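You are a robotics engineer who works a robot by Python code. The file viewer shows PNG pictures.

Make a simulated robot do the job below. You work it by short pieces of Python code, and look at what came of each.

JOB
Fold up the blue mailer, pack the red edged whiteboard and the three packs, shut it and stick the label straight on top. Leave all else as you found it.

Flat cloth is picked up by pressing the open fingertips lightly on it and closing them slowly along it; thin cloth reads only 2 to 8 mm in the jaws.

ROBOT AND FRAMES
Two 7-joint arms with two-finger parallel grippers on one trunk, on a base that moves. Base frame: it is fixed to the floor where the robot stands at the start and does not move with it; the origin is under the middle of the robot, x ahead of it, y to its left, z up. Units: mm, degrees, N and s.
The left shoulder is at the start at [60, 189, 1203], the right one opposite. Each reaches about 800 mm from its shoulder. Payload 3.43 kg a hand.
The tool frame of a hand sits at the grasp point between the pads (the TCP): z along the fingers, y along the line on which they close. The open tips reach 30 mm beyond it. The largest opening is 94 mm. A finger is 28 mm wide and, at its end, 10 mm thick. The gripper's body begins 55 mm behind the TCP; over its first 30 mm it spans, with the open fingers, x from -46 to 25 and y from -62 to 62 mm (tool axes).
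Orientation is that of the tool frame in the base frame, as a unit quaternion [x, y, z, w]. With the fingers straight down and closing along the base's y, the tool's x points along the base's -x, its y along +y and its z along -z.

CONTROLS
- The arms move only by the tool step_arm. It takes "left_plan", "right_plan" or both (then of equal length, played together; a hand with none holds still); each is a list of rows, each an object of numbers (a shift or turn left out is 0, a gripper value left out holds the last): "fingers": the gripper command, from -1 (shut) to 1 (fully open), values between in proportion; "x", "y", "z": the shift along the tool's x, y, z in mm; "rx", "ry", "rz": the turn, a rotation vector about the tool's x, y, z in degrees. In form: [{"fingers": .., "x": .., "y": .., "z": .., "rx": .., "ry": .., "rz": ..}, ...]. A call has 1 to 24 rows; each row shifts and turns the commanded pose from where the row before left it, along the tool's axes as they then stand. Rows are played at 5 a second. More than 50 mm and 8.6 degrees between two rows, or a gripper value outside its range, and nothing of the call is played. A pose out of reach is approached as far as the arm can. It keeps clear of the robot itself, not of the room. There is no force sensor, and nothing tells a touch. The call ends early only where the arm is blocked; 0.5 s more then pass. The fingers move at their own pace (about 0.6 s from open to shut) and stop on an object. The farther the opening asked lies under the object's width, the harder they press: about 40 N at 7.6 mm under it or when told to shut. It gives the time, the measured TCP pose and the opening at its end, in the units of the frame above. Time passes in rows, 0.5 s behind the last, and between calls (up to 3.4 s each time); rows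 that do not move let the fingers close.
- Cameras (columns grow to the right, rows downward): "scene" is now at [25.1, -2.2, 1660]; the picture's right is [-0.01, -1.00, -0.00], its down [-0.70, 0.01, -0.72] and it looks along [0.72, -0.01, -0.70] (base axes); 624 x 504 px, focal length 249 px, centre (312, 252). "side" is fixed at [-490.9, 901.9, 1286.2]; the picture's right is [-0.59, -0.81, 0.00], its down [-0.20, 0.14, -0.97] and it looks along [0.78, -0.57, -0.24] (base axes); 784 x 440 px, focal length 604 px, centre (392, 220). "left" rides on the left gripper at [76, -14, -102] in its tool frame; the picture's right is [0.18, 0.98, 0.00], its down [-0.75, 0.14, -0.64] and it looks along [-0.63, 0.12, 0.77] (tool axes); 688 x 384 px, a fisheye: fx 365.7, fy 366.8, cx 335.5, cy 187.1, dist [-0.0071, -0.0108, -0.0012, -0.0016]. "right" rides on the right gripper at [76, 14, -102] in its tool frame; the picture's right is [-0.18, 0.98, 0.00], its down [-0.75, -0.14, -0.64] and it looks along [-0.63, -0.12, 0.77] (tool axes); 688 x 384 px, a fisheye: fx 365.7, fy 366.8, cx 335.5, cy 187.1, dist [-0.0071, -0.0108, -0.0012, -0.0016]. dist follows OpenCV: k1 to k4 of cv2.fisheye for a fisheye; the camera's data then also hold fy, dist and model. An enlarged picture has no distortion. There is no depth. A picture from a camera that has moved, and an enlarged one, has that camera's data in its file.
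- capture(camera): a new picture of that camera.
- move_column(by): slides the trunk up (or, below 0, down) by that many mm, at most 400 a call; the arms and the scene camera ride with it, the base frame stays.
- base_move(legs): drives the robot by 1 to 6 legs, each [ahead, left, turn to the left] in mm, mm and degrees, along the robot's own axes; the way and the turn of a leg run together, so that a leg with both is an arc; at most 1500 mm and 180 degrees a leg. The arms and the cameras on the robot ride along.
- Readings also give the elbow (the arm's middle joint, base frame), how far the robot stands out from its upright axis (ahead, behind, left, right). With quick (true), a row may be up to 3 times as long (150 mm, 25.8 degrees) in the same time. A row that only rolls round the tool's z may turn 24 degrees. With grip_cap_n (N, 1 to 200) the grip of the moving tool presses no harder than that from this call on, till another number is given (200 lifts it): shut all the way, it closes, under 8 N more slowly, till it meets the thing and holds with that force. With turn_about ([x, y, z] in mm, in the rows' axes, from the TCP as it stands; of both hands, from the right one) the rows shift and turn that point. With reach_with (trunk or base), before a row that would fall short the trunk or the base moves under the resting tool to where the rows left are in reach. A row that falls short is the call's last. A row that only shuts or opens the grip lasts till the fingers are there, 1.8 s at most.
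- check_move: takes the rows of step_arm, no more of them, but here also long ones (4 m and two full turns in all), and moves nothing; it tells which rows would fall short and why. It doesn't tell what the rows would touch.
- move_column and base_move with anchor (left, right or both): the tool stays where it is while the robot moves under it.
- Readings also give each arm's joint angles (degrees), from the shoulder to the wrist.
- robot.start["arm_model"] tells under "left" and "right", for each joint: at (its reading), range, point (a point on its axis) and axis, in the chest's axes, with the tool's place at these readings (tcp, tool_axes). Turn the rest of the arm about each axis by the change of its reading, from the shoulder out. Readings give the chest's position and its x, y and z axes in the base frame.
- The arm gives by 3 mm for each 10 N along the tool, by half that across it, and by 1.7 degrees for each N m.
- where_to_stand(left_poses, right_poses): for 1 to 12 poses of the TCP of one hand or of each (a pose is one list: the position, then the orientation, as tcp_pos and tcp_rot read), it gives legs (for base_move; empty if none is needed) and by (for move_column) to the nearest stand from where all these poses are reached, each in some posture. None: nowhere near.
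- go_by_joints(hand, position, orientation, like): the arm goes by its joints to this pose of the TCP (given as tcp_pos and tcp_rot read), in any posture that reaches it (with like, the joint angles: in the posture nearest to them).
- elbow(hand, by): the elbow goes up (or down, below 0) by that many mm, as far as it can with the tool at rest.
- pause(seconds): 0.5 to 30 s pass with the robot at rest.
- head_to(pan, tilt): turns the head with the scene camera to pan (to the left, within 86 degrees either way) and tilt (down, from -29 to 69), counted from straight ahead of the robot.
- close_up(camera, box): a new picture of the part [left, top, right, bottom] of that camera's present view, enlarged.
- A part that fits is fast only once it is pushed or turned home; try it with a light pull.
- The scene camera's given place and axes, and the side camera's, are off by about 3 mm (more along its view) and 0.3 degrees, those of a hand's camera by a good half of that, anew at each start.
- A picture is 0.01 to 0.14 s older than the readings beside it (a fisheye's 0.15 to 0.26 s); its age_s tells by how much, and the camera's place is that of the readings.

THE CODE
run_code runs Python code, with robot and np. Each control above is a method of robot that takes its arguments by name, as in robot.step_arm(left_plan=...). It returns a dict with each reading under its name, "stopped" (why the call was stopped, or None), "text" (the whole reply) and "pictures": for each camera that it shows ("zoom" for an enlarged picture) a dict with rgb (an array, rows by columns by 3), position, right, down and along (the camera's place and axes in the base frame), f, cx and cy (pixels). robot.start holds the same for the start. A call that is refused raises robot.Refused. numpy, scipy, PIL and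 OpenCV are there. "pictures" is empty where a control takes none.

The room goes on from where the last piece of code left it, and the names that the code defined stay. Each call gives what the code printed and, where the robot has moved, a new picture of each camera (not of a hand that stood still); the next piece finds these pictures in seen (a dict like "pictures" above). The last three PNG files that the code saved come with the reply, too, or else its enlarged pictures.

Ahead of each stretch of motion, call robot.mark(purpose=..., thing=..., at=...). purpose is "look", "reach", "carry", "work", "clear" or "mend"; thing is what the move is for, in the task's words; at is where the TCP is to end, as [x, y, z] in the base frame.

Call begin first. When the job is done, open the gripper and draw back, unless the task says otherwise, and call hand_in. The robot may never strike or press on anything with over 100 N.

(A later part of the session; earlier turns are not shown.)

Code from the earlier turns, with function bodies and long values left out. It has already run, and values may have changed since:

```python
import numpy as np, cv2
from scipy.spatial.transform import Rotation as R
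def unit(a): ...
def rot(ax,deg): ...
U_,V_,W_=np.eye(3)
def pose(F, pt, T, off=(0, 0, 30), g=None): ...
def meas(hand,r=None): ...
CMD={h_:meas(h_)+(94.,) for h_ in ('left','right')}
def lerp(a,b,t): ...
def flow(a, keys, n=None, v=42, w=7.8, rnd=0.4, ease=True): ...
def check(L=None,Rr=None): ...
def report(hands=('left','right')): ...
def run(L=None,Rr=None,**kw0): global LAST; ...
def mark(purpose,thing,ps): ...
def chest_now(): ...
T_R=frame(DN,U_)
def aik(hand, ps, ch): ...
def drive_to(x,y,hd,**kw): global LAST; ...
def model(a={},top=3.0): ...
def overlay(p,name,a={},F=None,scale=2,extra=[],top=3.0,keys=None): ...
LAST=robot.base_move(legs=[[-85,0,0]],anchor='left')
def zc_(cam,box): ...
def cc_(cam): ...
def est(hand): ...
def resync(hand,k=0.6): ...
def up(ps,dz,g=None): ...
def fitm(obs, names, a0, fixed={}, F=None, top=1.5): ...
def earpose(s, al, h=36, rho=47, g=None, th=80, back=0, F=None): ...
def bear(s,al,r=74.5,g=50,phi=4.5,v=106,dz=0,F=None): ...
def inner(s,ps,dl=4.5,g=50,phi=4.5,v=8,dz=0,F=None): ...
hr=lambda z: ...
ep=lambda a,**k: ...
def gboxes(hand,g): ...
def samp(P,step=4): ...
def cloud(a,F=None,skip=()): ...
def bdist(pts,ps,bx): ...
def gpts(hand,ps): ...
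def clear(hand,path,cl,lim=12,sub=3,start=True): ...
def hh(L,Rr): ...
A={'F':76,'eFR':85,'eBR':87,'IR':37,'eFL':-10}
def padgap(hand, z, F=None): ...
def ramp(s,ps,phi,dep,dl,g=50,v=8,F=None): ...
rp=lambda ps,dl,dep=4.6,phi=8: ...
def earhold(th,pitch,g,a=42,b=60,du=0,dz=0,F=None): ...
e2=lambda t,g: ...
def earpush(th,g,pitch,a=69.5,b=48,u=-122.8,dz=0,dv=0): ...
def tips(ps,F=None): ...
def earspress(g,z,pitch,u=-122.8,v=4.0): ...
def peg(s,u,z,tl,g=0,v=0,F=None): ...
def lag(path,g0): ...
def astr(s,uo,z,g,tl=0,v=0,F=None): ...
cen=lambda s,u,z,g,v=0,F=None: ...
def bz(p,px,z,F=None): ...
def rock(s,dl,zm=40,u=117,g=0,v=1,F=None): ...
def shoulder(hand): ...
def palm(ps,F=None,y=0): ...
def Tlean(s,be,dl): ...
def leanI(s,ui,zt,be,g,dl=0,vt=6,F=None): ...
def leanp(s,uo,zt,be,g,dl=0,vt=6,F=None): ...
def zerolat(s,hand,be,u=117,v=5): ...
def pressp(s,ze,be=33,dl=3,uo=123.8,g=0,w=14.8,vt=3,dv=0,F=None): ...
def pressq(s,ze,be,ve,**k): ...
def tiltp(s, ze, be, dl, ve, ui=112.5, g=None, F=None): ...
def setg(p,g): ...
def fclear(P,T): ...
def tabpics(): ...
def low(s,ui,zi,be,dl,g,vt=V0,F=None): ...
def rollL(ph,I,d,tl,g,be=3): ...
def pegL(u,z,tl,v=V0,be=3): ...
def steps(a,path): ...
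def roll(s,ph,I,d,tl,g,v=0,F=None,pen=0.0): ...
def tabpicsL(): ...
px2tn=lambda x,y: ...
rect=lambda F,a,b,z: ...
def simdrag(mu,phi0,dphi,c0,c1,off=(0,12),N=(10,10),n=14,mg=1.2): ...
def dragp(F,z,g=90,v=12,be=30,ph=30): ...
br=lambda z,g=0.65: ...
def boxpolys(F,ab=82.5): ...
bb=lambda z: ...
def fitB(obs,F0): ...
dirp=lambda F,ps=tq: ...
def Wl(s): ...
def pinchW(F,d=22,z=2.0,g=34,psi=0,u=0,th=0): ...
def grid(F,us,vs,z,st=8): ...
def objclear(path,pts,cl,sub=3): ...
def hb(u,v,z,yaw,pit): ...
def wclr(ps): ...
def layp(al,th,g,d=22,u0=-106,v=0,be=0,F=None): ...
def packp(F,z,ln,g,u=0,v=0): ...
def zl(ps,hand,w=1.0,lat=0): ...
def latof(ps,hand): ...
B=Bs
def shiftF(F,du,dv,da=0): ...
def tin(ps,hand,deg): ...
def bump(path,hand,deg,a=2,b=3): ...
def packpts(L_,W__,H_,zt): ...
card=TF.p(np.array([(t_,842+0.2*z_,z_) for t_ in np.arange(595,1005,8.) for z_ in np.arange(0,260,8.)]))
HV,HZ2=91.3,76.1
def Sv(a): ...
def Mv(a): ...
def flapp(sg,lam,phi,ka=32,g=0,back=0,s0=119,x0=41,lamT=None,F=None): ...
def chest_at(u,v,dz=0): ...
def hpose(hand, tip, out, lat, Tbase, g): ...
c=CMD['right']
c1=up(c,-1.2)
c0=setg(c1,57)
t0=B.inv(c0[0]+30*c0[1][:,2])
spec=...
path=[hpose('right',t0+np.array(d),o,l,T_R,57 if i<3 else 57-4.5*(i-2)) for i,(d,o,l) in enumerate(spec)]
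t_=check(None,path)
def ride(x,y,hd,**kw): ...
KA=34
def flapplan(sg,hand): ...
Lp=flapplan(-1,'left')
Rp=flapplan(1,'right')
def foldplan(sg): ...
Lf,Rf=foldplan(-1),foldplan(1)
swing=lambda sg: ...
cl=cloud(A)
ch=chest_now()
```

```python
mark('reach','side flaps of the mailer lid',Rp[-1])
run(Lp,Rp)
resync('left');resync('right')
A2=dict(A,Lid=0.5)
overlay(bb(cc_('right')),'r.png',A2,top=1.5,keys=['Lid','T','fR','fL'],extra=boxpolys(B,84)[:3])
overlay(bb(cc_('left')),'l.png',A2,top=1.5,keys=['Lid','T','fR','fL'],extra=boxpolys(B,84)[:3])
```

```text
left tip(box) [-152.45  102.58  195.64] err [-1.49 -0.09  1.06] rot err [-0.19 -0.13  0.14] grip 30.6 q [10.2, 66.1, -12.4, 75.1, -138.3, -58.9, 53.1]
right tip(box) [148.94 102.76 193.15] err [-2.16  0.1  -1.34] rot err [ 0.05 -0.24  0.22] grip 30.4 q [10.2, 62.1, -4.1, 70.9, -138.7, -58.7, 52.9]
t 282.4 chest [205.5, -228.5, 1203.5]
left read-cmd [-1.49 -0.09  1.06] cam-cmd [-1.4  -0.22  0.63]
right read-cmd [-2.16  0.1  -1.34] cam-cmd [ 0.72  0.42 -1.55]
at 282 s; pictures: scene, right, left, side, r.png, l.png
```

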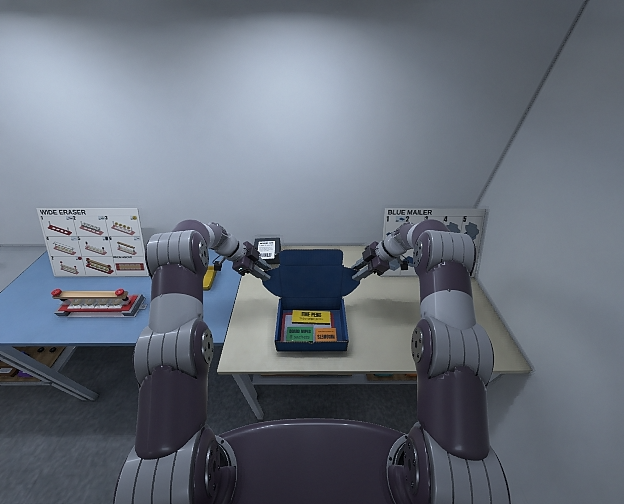

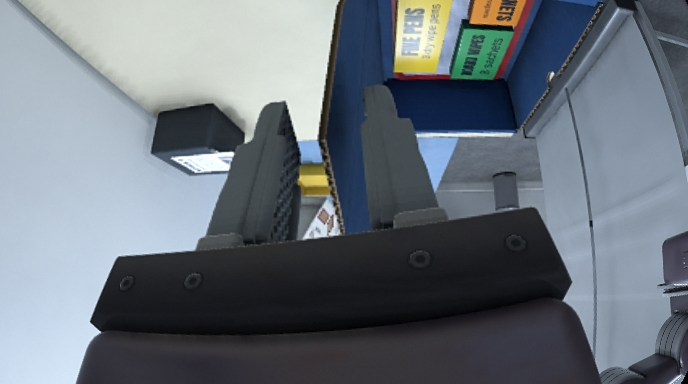

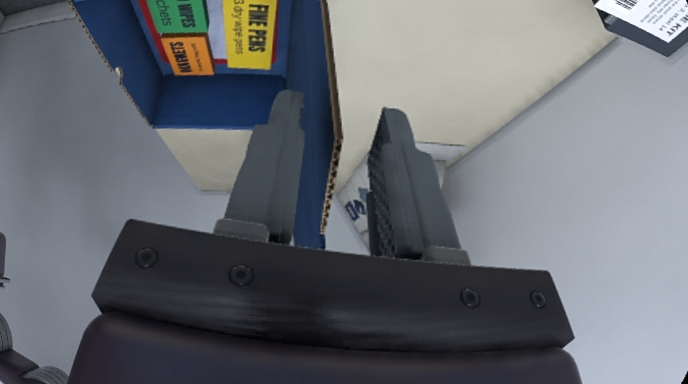

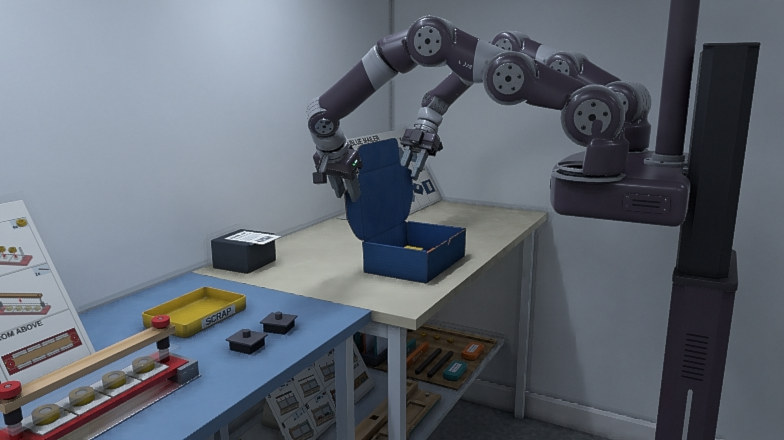

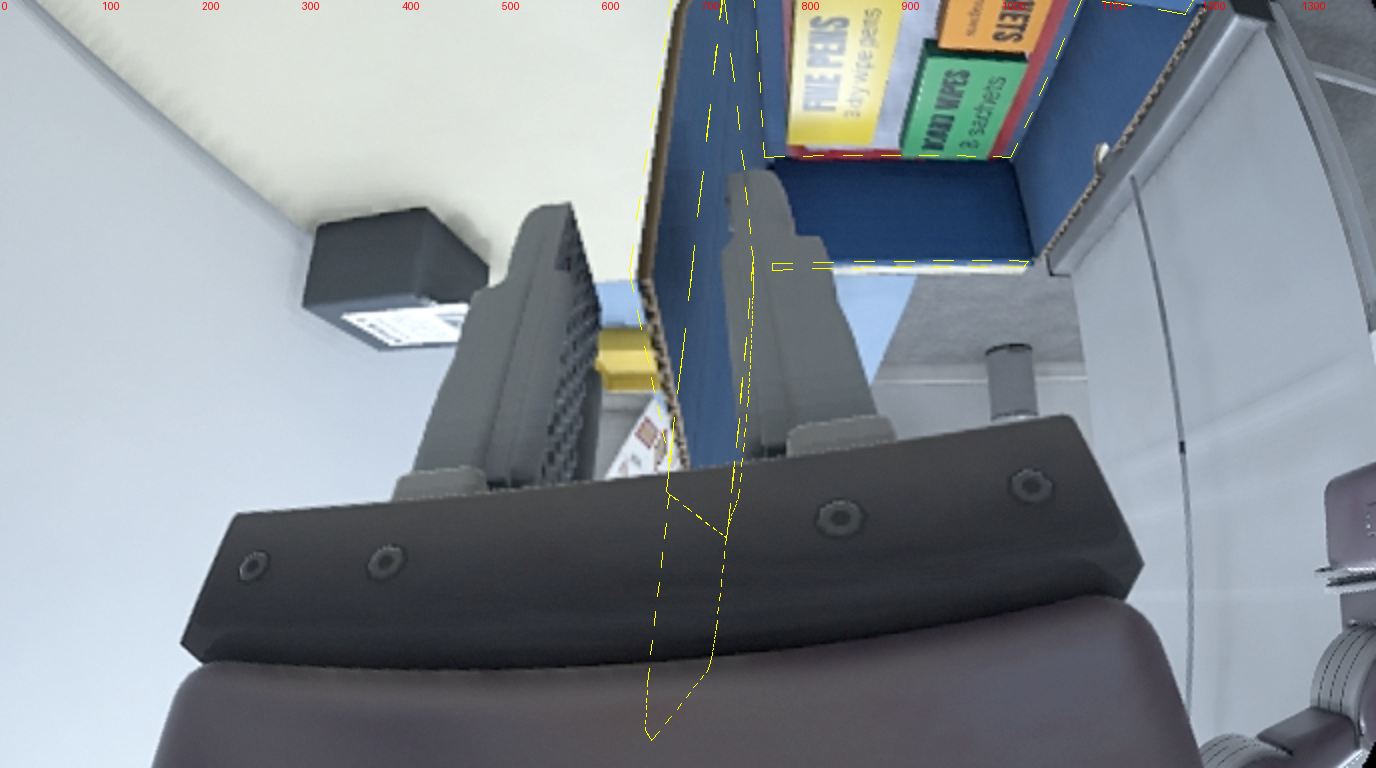

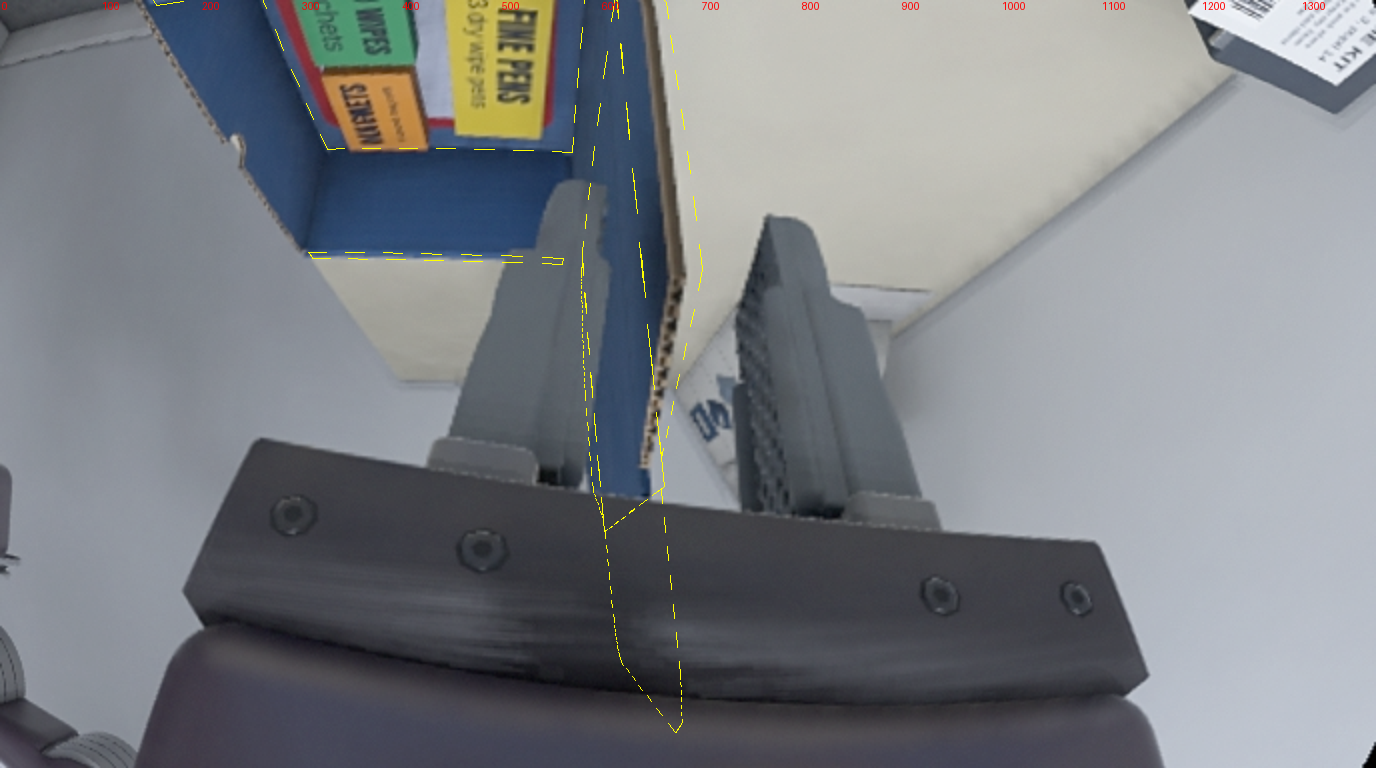

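```python
t_=check(Lf,Rf)
if 'every row is in reach' in t_:
    mark('work','side flaps of the mailer lid: fold them in',Rf[-1])
    run(Lf,Rf,grip_cap_n=15)
    A3=dict(A,Lid=17,fR=97,fL=97)
    zS=zc_('scene',[255,250,370,360]);zD=zc_('side',[340,140,490,300])
    overlay(bb(zS),'s.png',A3,top=1.5,keys=['Lid','T','fR','fL'],extra=boxpolys(B,84)[:4])
    overlay(bb(zD),'d.png',A3,top=1.5,keys=['Lid','T','fR','fL'],extra=boxpolys(B,84))
```

```text
CHECK: every row is in reach
left tip(box) [-104.95   27.77  185.67] err [-0.01 -0.89  0.51] rot err [ 0.    0.11 -0.28] grip 2.2 q [-18.5, 35.3, 14.0, 119.9, 29.7, -35.3, -5.8]
right tip(box) [104.4   27.06 185.22] err [-0.47 -1.56  0.11] rot err [-0.1   0.17  0.2 ] grip 2.4 q [-18.1, 23.2, 35.1, 106.7, 32.4, -31.7, -9.3]
t 286.3 chest [203.6, -227.5, 1204.7]
at 286 s; pictures: scene, right, left, side, s.png, d.png
```

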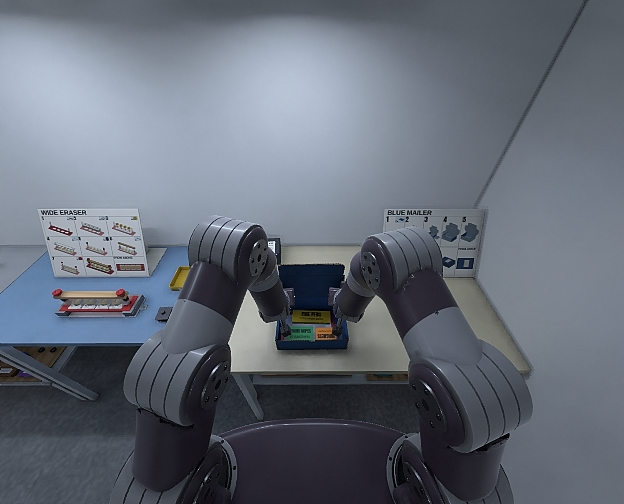

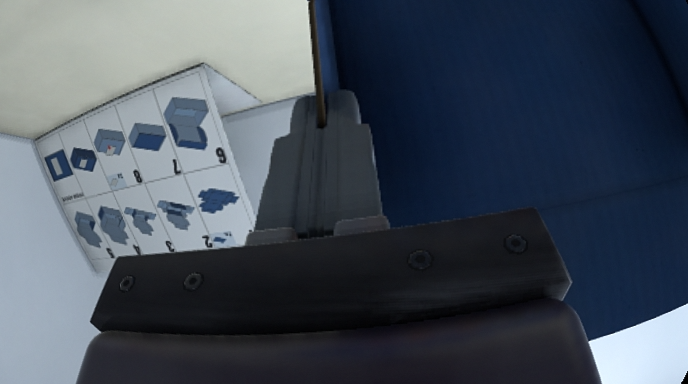

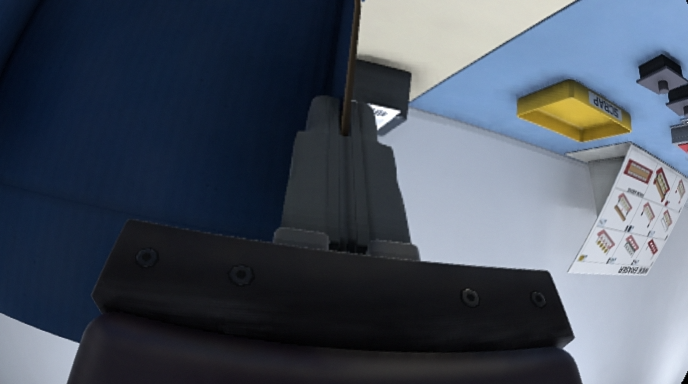

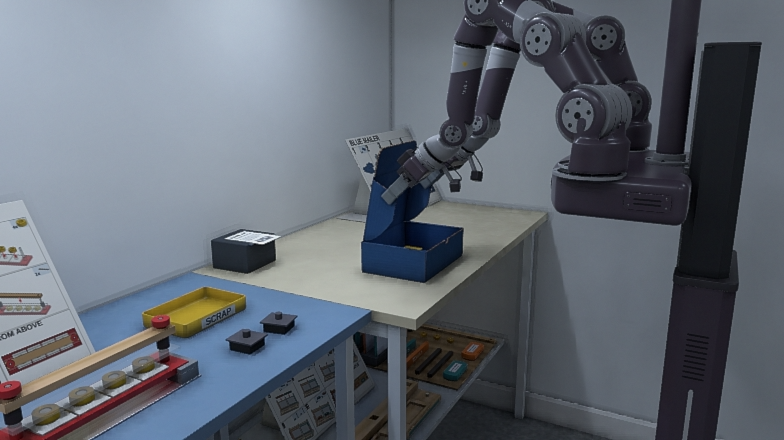

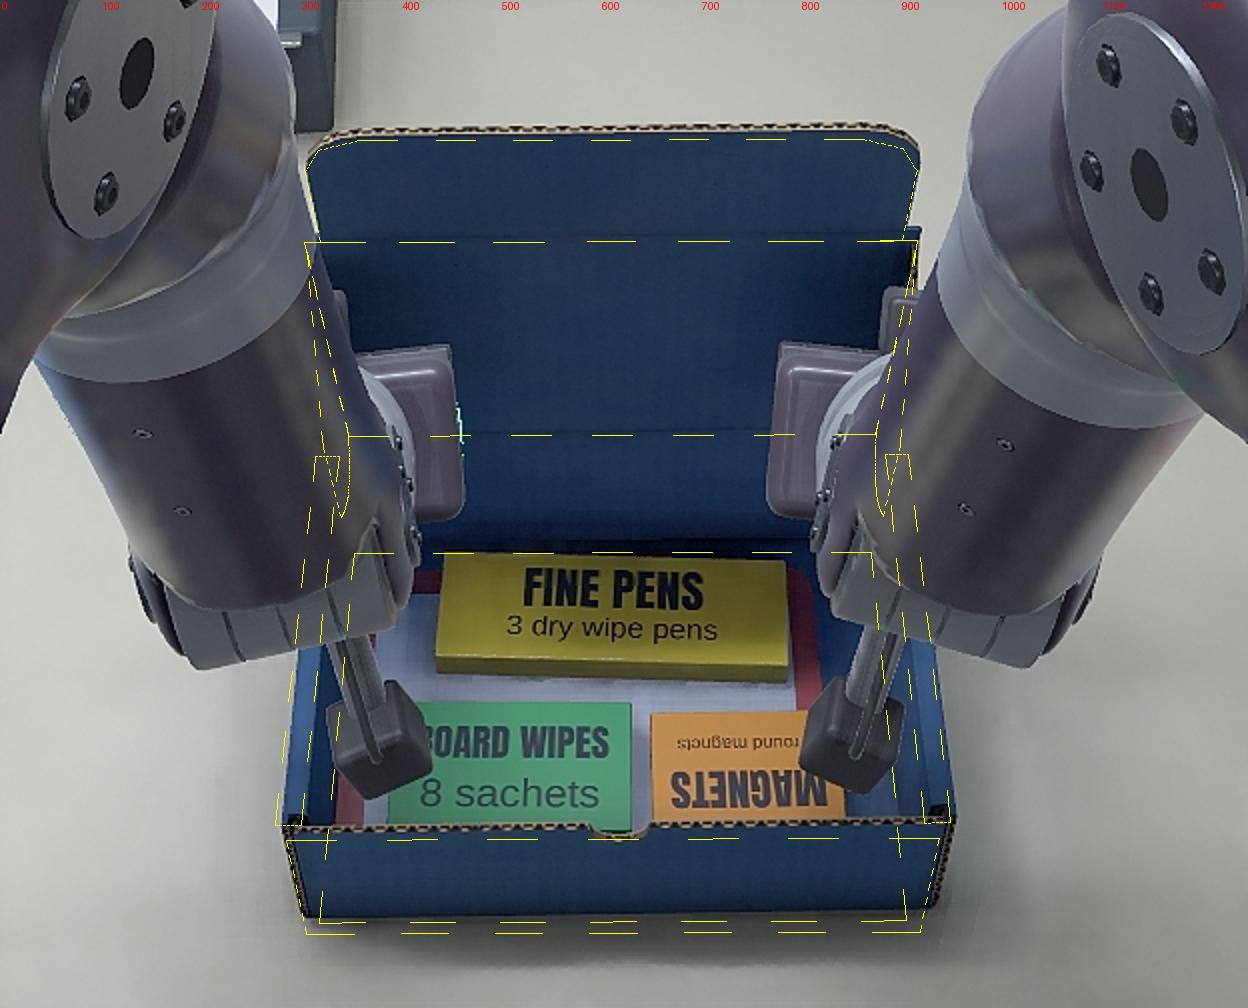

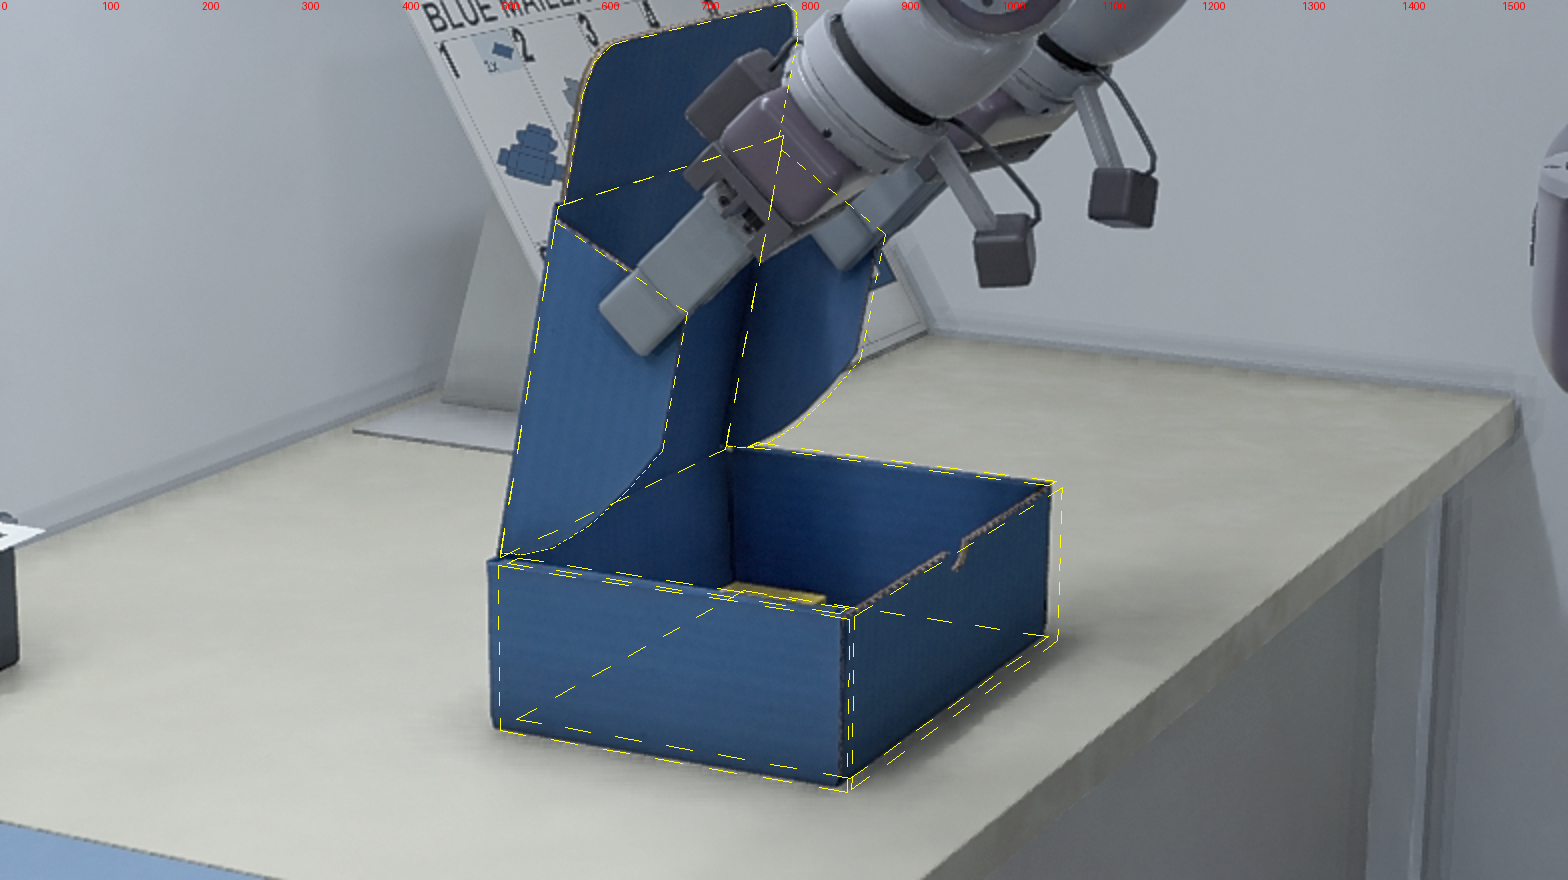

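```python
Ls,Rs=swing(-1),swing(1)
t_=check(Ls,Rs)
if 'every row is in reach' in t_:
    mark('work','lid of the blue mailer: bring its flaps inside the walls',Rs[-1])
    run(Ls,Rs)
    A3=dict(A,Lid=53,fR=97,fL=97)
    zS=zc_('scene',[255,250,370,360]);zD=zc_('side',[350,160,490,295])
    overlay(bb(zS),'s.png',A3,top=1.5,keys=['Lid','T','fR','fL'],extra=boxpolys(B,84)[:4])
    overlay(bb(zD),'d.png',A3,top=1.5,keys=['Lid','T','fR','fL'],extra=boxpolys(B,84))
```

```text
CHECK: every row is in reach
left tip(box) [-103.27  -23.5   127.06] err [ 1.68 -0.03 -0.48] rot err [ 0.07  0.25 -0.13] grip 2.2 q [-28.9, 64.5, 29.1, 112.4, 33.3, -103.0, 19.1]
right tip(box) [104.4  -24.34 127.73] err [-0.52 -0.86  0.22] rot err [ 0.01 -0.28  0.22] grip 1.9 q [-28.1, 47.5, 57.3, 93.5, 31.9, -96.6, 14.6]
t 288.0 chest [204.1, -228.3, 1199.5]
at 288 s; pictures: scene, right, left, side, s.png, d.png
```

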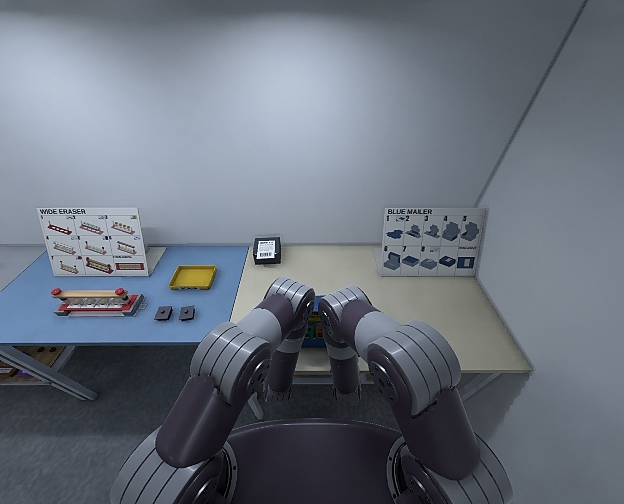

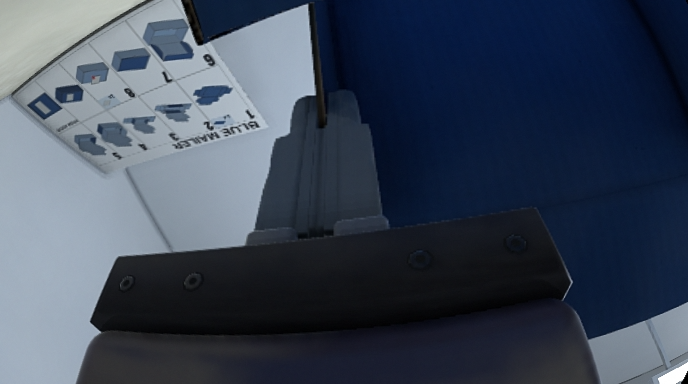

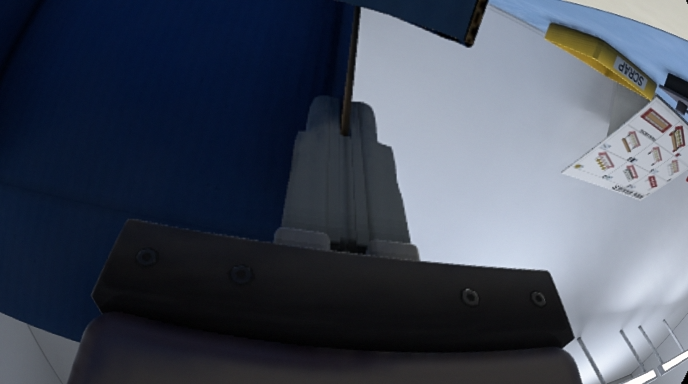

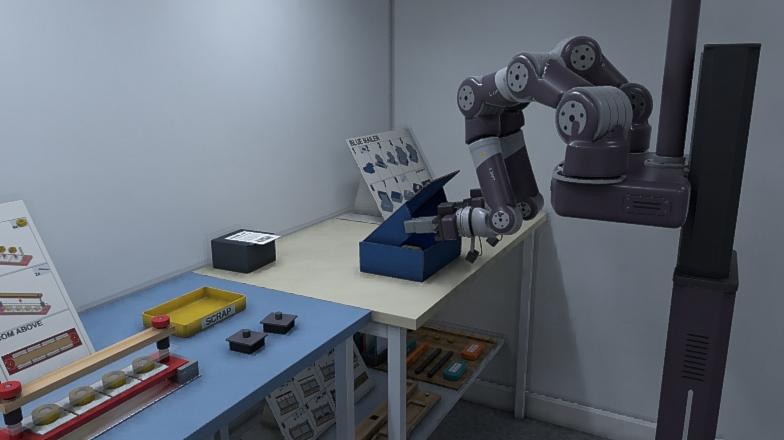

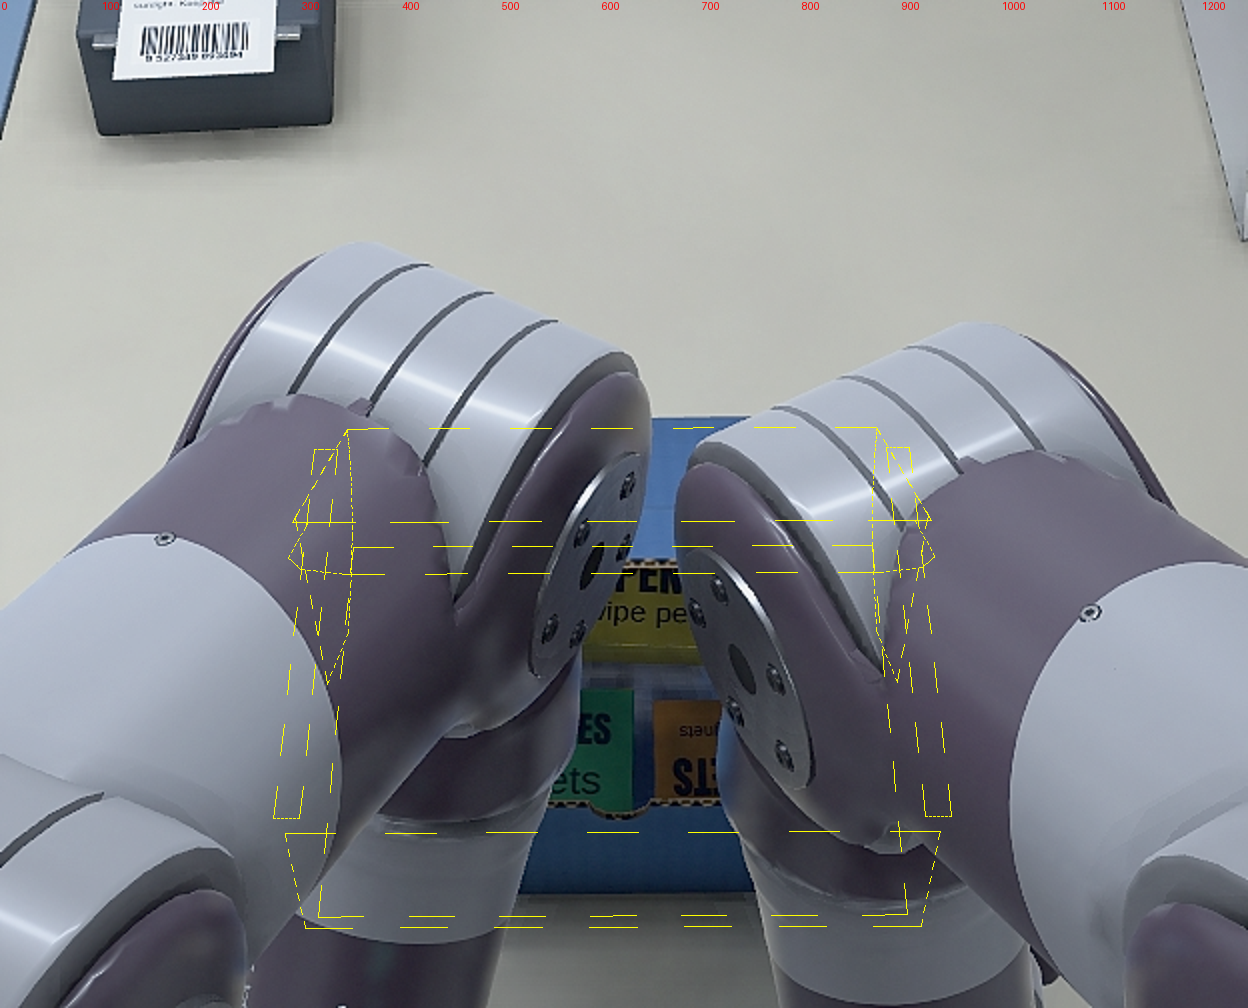

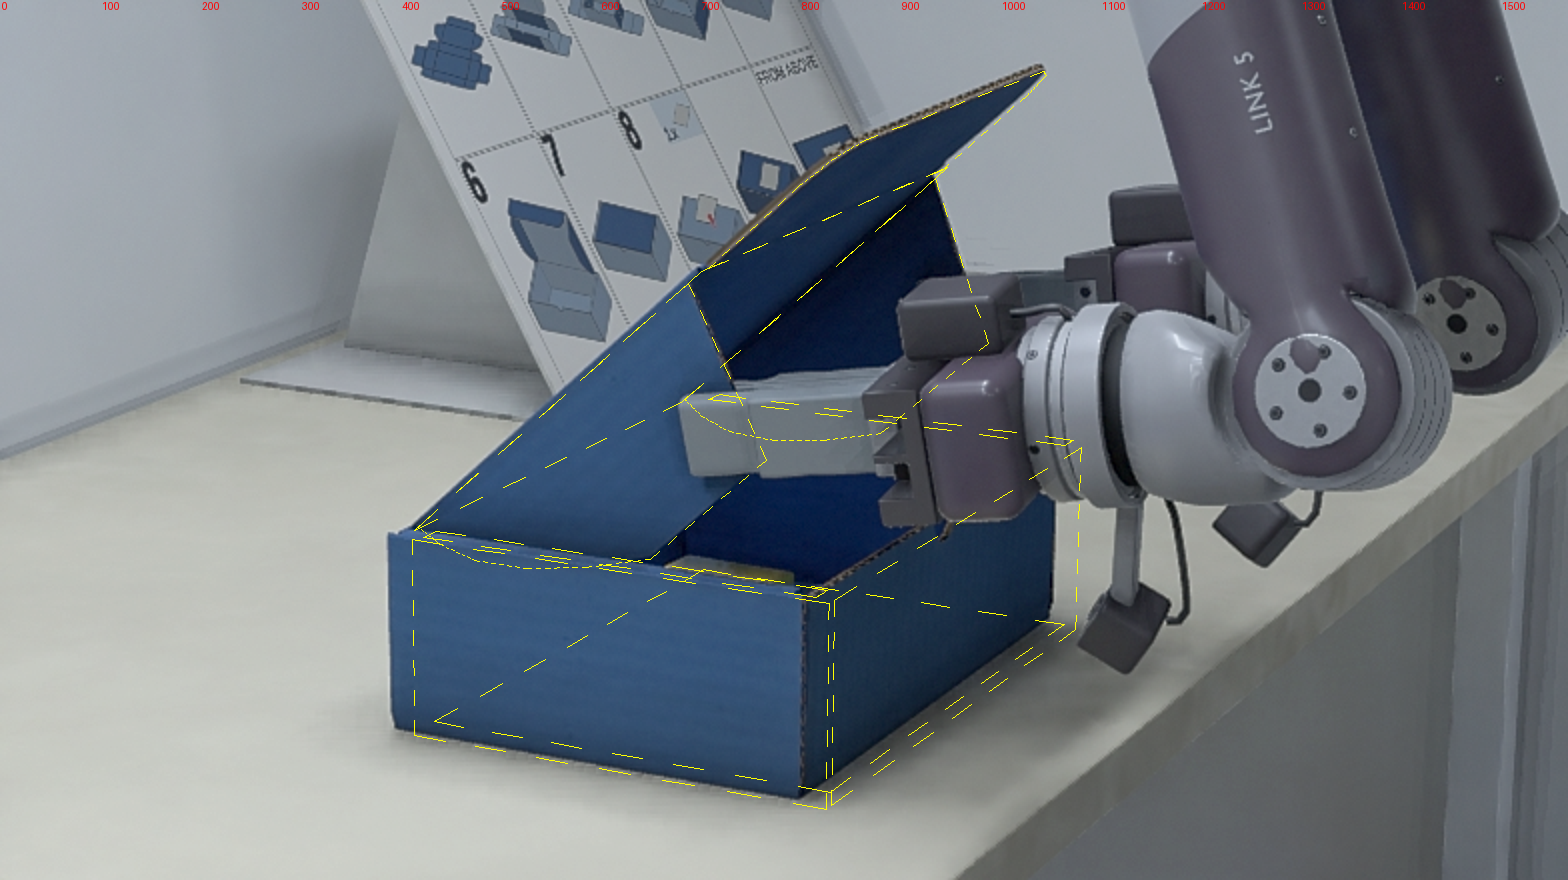

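```python
zCard=zc_('scene',[425,248,482,280]);br(zCard,0.8).save('c.png')
def offflap(sg,hand):
    c=CMD[hand];tip=c[0]+30*c[1][:,2];out=[]
    for du,bk,yaw,pit,g in [(2,0,2,0,14),(5,5,7,0,27),(7,16,13,2,30),(11,30,19,5,30),(24,38,24,9,26)]:
        T=B.M@rot(W_,sg*yaw)@rot(U_,-pit)@B.M.T@c[1]
        P=tip+B.d((sg*du,0,0))-bk*c[1][:,2];out.append((P-30*T[:,2],T,g))
    return out
Lo,Ro=offflap(-1,'left'),offflap(1,'right')
Bo=B;Bn=fitB([(zD,(801,796),(-121.5,-85,0.5)),(zD,(393,728),(-121.5,85,0.5)),(zD,(806,599),(-122,-85,76.5)),(zD,(1050,618),(119,-84.5,0.5)),(zS,(620,803),(0,-83.5,76.5))],B)
cl3=cloud(dict(A,B=90.5,Lid=46.5,fR=90,fL=90),F=Bn)
print(steps(CMD['right'],Ro),[B.inv(p[0]-205*p[1][:,2]).round(0) for p in Ro]);clear('right',Ro[1:],cl3,start=False);clear('left',Lo[1:],cl3,start=False)
t_=check(Lo,Ro)
if 'every row is in reach' in t_:
    mark('clear','side flaps of the mailer lid',Ro[-1])
    run(Lo,Ro,grip_cap_n=200);B=Bn
    A3=dict(A,B=90,Lid=47,fR=90,fL=90)
    zS=zc_('scene',[255,250,370,360]);zD=zc_('side',[350,160,490,295])
    overlay(bb(zS),'s.png',A3,top=1.5,keys=['Lid','T','fR','fL'],extra=boxpolys(B,84)[:4])
    overlay(bb(zD),'d.png',A3,top=1.5,keys=['Lid','T','fR','fL'],extra=boxpolys(B,84))
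```

```text
[ 2.32 11.3   0.  ] 0.31170634656953083 [1.7 0.2 0.8 1.3 1.4]
[(3, 2.0), (7, 5.0), (12, 6.3), (15, 6.7), (16, 6.4)] [array([  99., -255.,  165.]), array([ 122., -260.,  166.]), array([ 147., -267.,  176.]), array([ 173., -273.,  190.]), array([ 202., -271.,  207.])]
right near: {('tip-', 'fR'): (9.5, 0)}
left near: {('tip-', 'fL'): (7.7, 0)}
CHECK: every row is in reach
left tip(box) [-125.74  -60.15  132.96] err [ 0.65  0.76 -0.6 ] rot err [ 0.01 -0.01 -0.05] grip 26.2 q [3.9, 57.7, 32.1, 124.0, -23.3, -103.1, -8.9]
right tip(box) [126.99 -60.43 134.77] err [0.66 0.54 1.3 ] rot err [-0.1  -0.2   0.24] grip 26.1 q [5.0, 38.5, 59.2, 106.9, -23.8, -94.4, -5.9]
t 289.6 chest [204.4, -228.1, 1199.4]
at 290 s; pictures: scene, right, left, side, c.png, s.png, d.png
```

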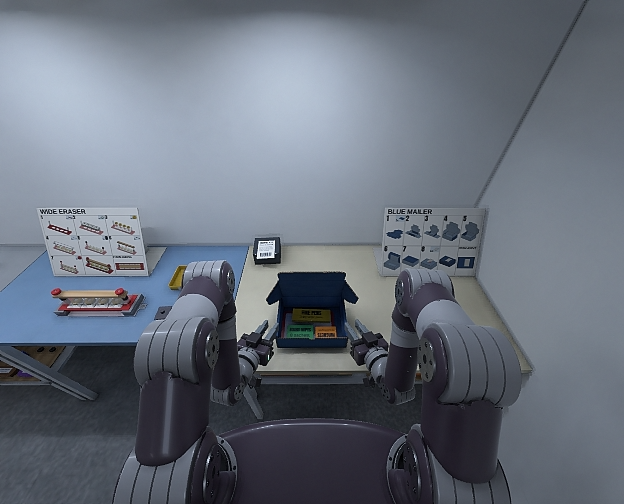

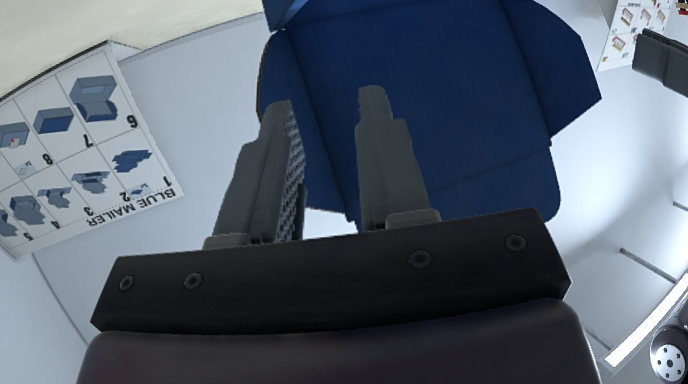

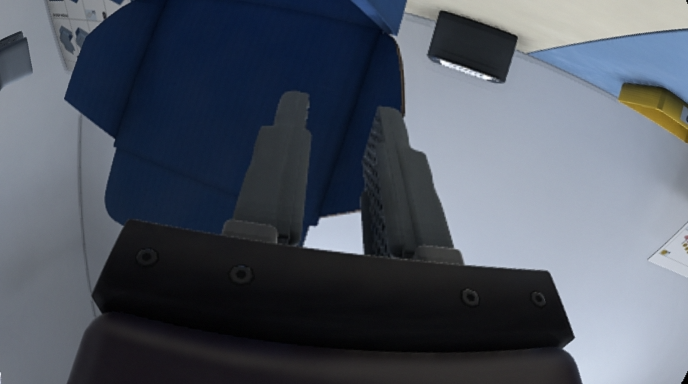

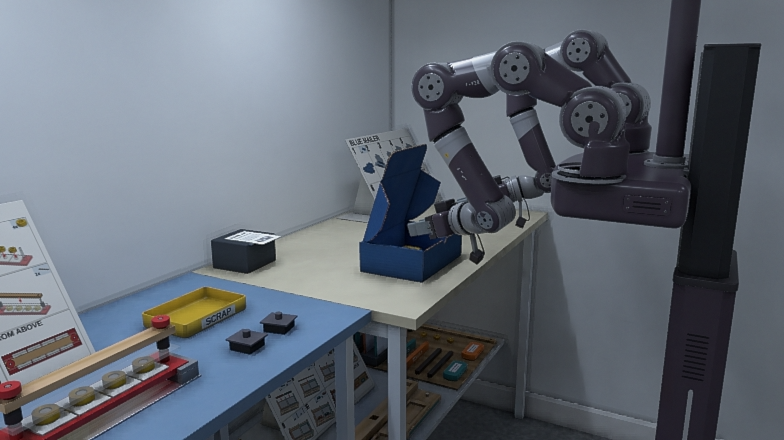

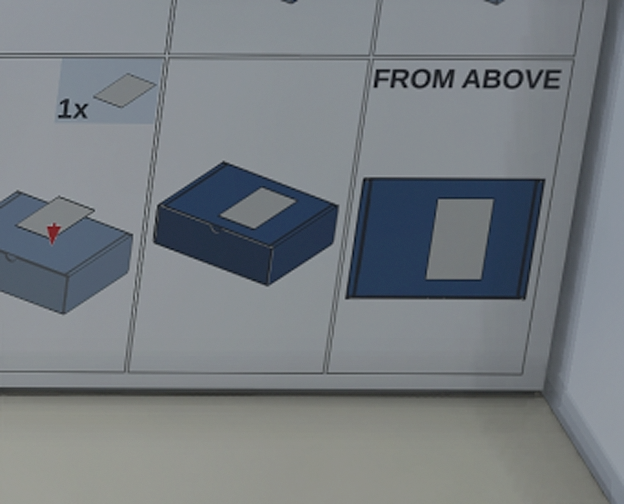

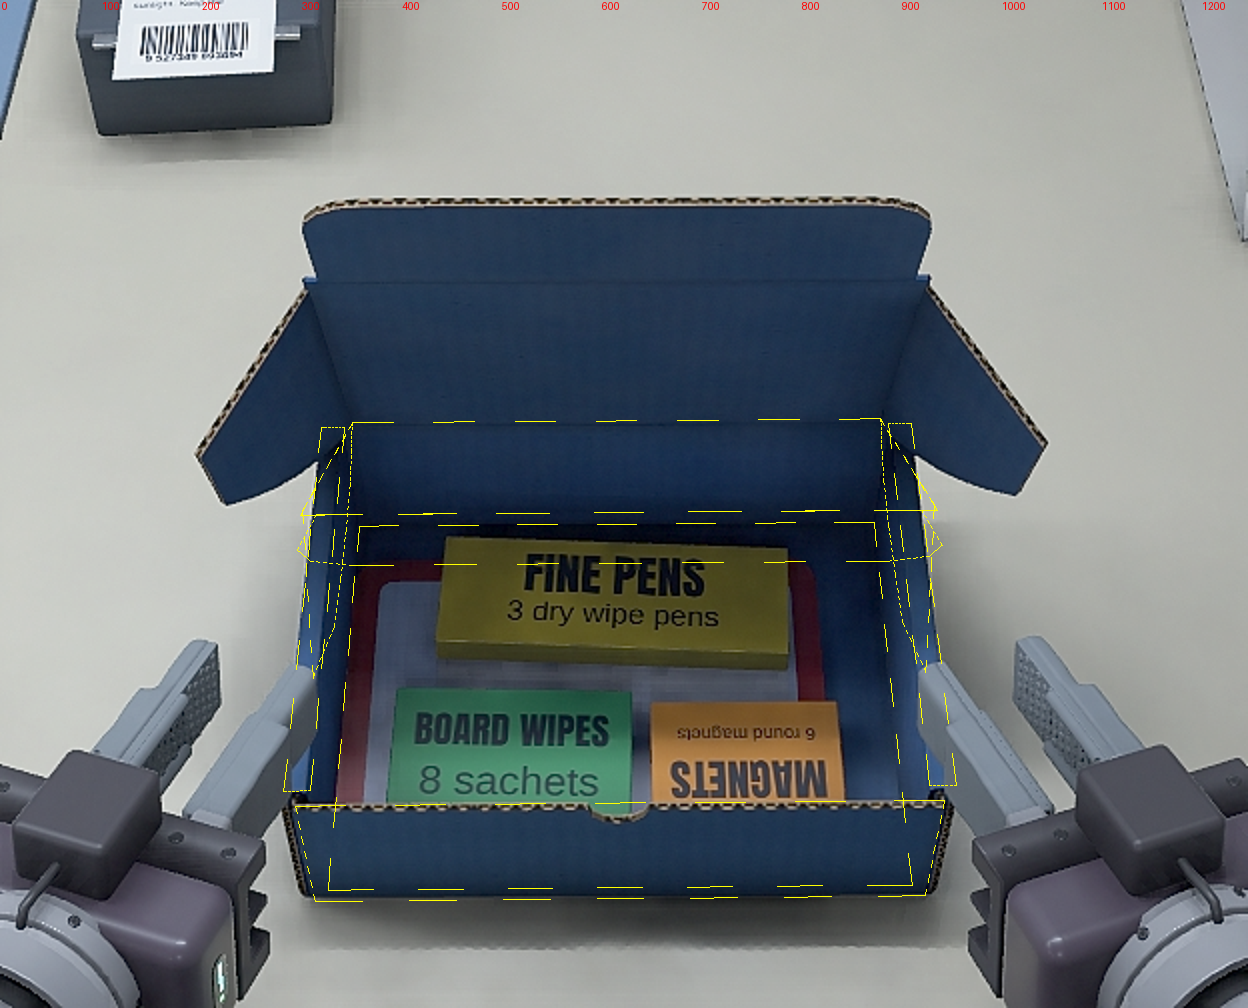

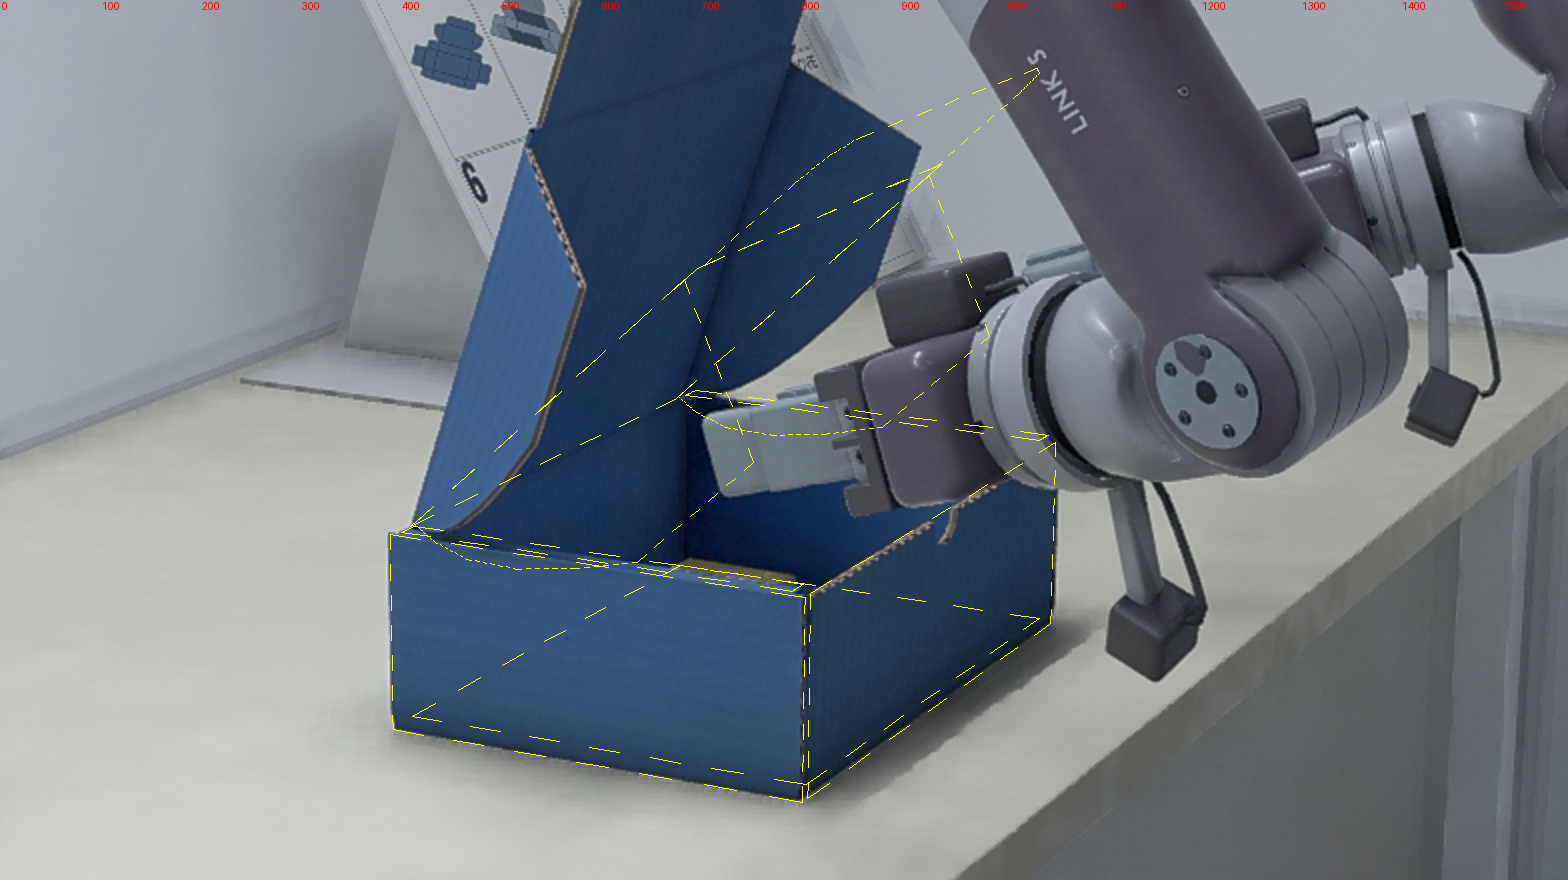

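```python
print(model({'B':90,'Lid':20,'fR':57},1.5)['fR'].round(0))
obs=[(zS,(1047,444),'fR',6),(zS,(1017,495),'fR',5),(zS,(196,455),'fL',6),(zS,(226,505),'fL',5),(zS,(929,276),'Lid',2),(zS,(304,278),'Lid',3),(zS,(620,202),'T',(4,5)),(zS,(620,424),'Lid',(0,1)),
     (zD,(583,286),'fL',6),(zD,(537,443),'fL',5),(zD,(920,147),'fR',6),(zD,(533,130),'Lid',3),(zD,(793,47),'Lid',2)]
An=fitm(obs,['B','Lid','fR','fL','T'],[89,20,57,57,0.5],fixed={})
Bs=fitB([(zS,(305,895),(-120,-84.5,0.5)),(zS,(937,893),(120,-84.5,0.5)),(zS,(284,808),(-122,-85,76.5)),(zS,(956,803),(122,-85,76.5)),(zD,(801,796),(-121.5,-85,0.5)),(zD,(393,728),(-121.5,85,0.5)),(zD,(806,599),(-122,-85,76.5)),(zD,(388,535),(-122,85,76.5))],B)
An=fitm(obs,['B','Lid','fR','fL','T'],[89,20,57,57,0.5],fixed={},F=Bs)
A3=dict(A,**An)
overlay(bb(zS),'s.png',A3,F=Bs,top=1.5,keys=['Lid','T','fR','fL'],extra=boxpolys(Bs,84)[:4])
overlay(bb(cc_('right')),'r.png',A3,F=Bs,top=1.5,keys=['Lid','T','fR','fL'],extra=boxpolys(Bs,84)[1:3])
```

```text
[[109.  83.  78.]
 [115.  74.  78.]
 [122.  61.  81.]
 [130.  44.  90.]
 [138.  26. 105.]
 [145.   8. 123.]
 [145. -14. 183.]
 [109.  30. 223.]]
{'B': np.float64(91.7), 'Lid': np.float64(16.3), 'fR': np.float64(51.2), 'fL': np.float64(54.2), 'T': np.float64(0.0)} [-1.  -0.2 -0.   0.1  1.1  0.5 -0.4  0.9 -0.2  0.8  0.7  2.   0.  -0.6 -0.2 -0.7 -1.3  1.3 -0.6 -1.8 -0.9  0.1 -0.8 -1.3]
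[0.29 0.17 0.  ] -0.1421672813581801 [2.  2.  1.1 1.  1.5 0.2 1.1 0.7]
{'B': np.float64(91.7), 'Lid': np.float64(16.2), 'fR': np.float64(51.2), 'fL': np.float64(54.3), 'T': np.float64(0.1)} [-0.6  0.2  0.4  0.5  1.6  0.   0.2  0.5  0.4  1.   1.3  1.7 -0.  -0.5 -0.4 -0.8 -1.5  1.1 -0.1 -1.8 -1.1  0.  -0.3 -1.4]
at 290 s; pictures: s.png, r.png
```

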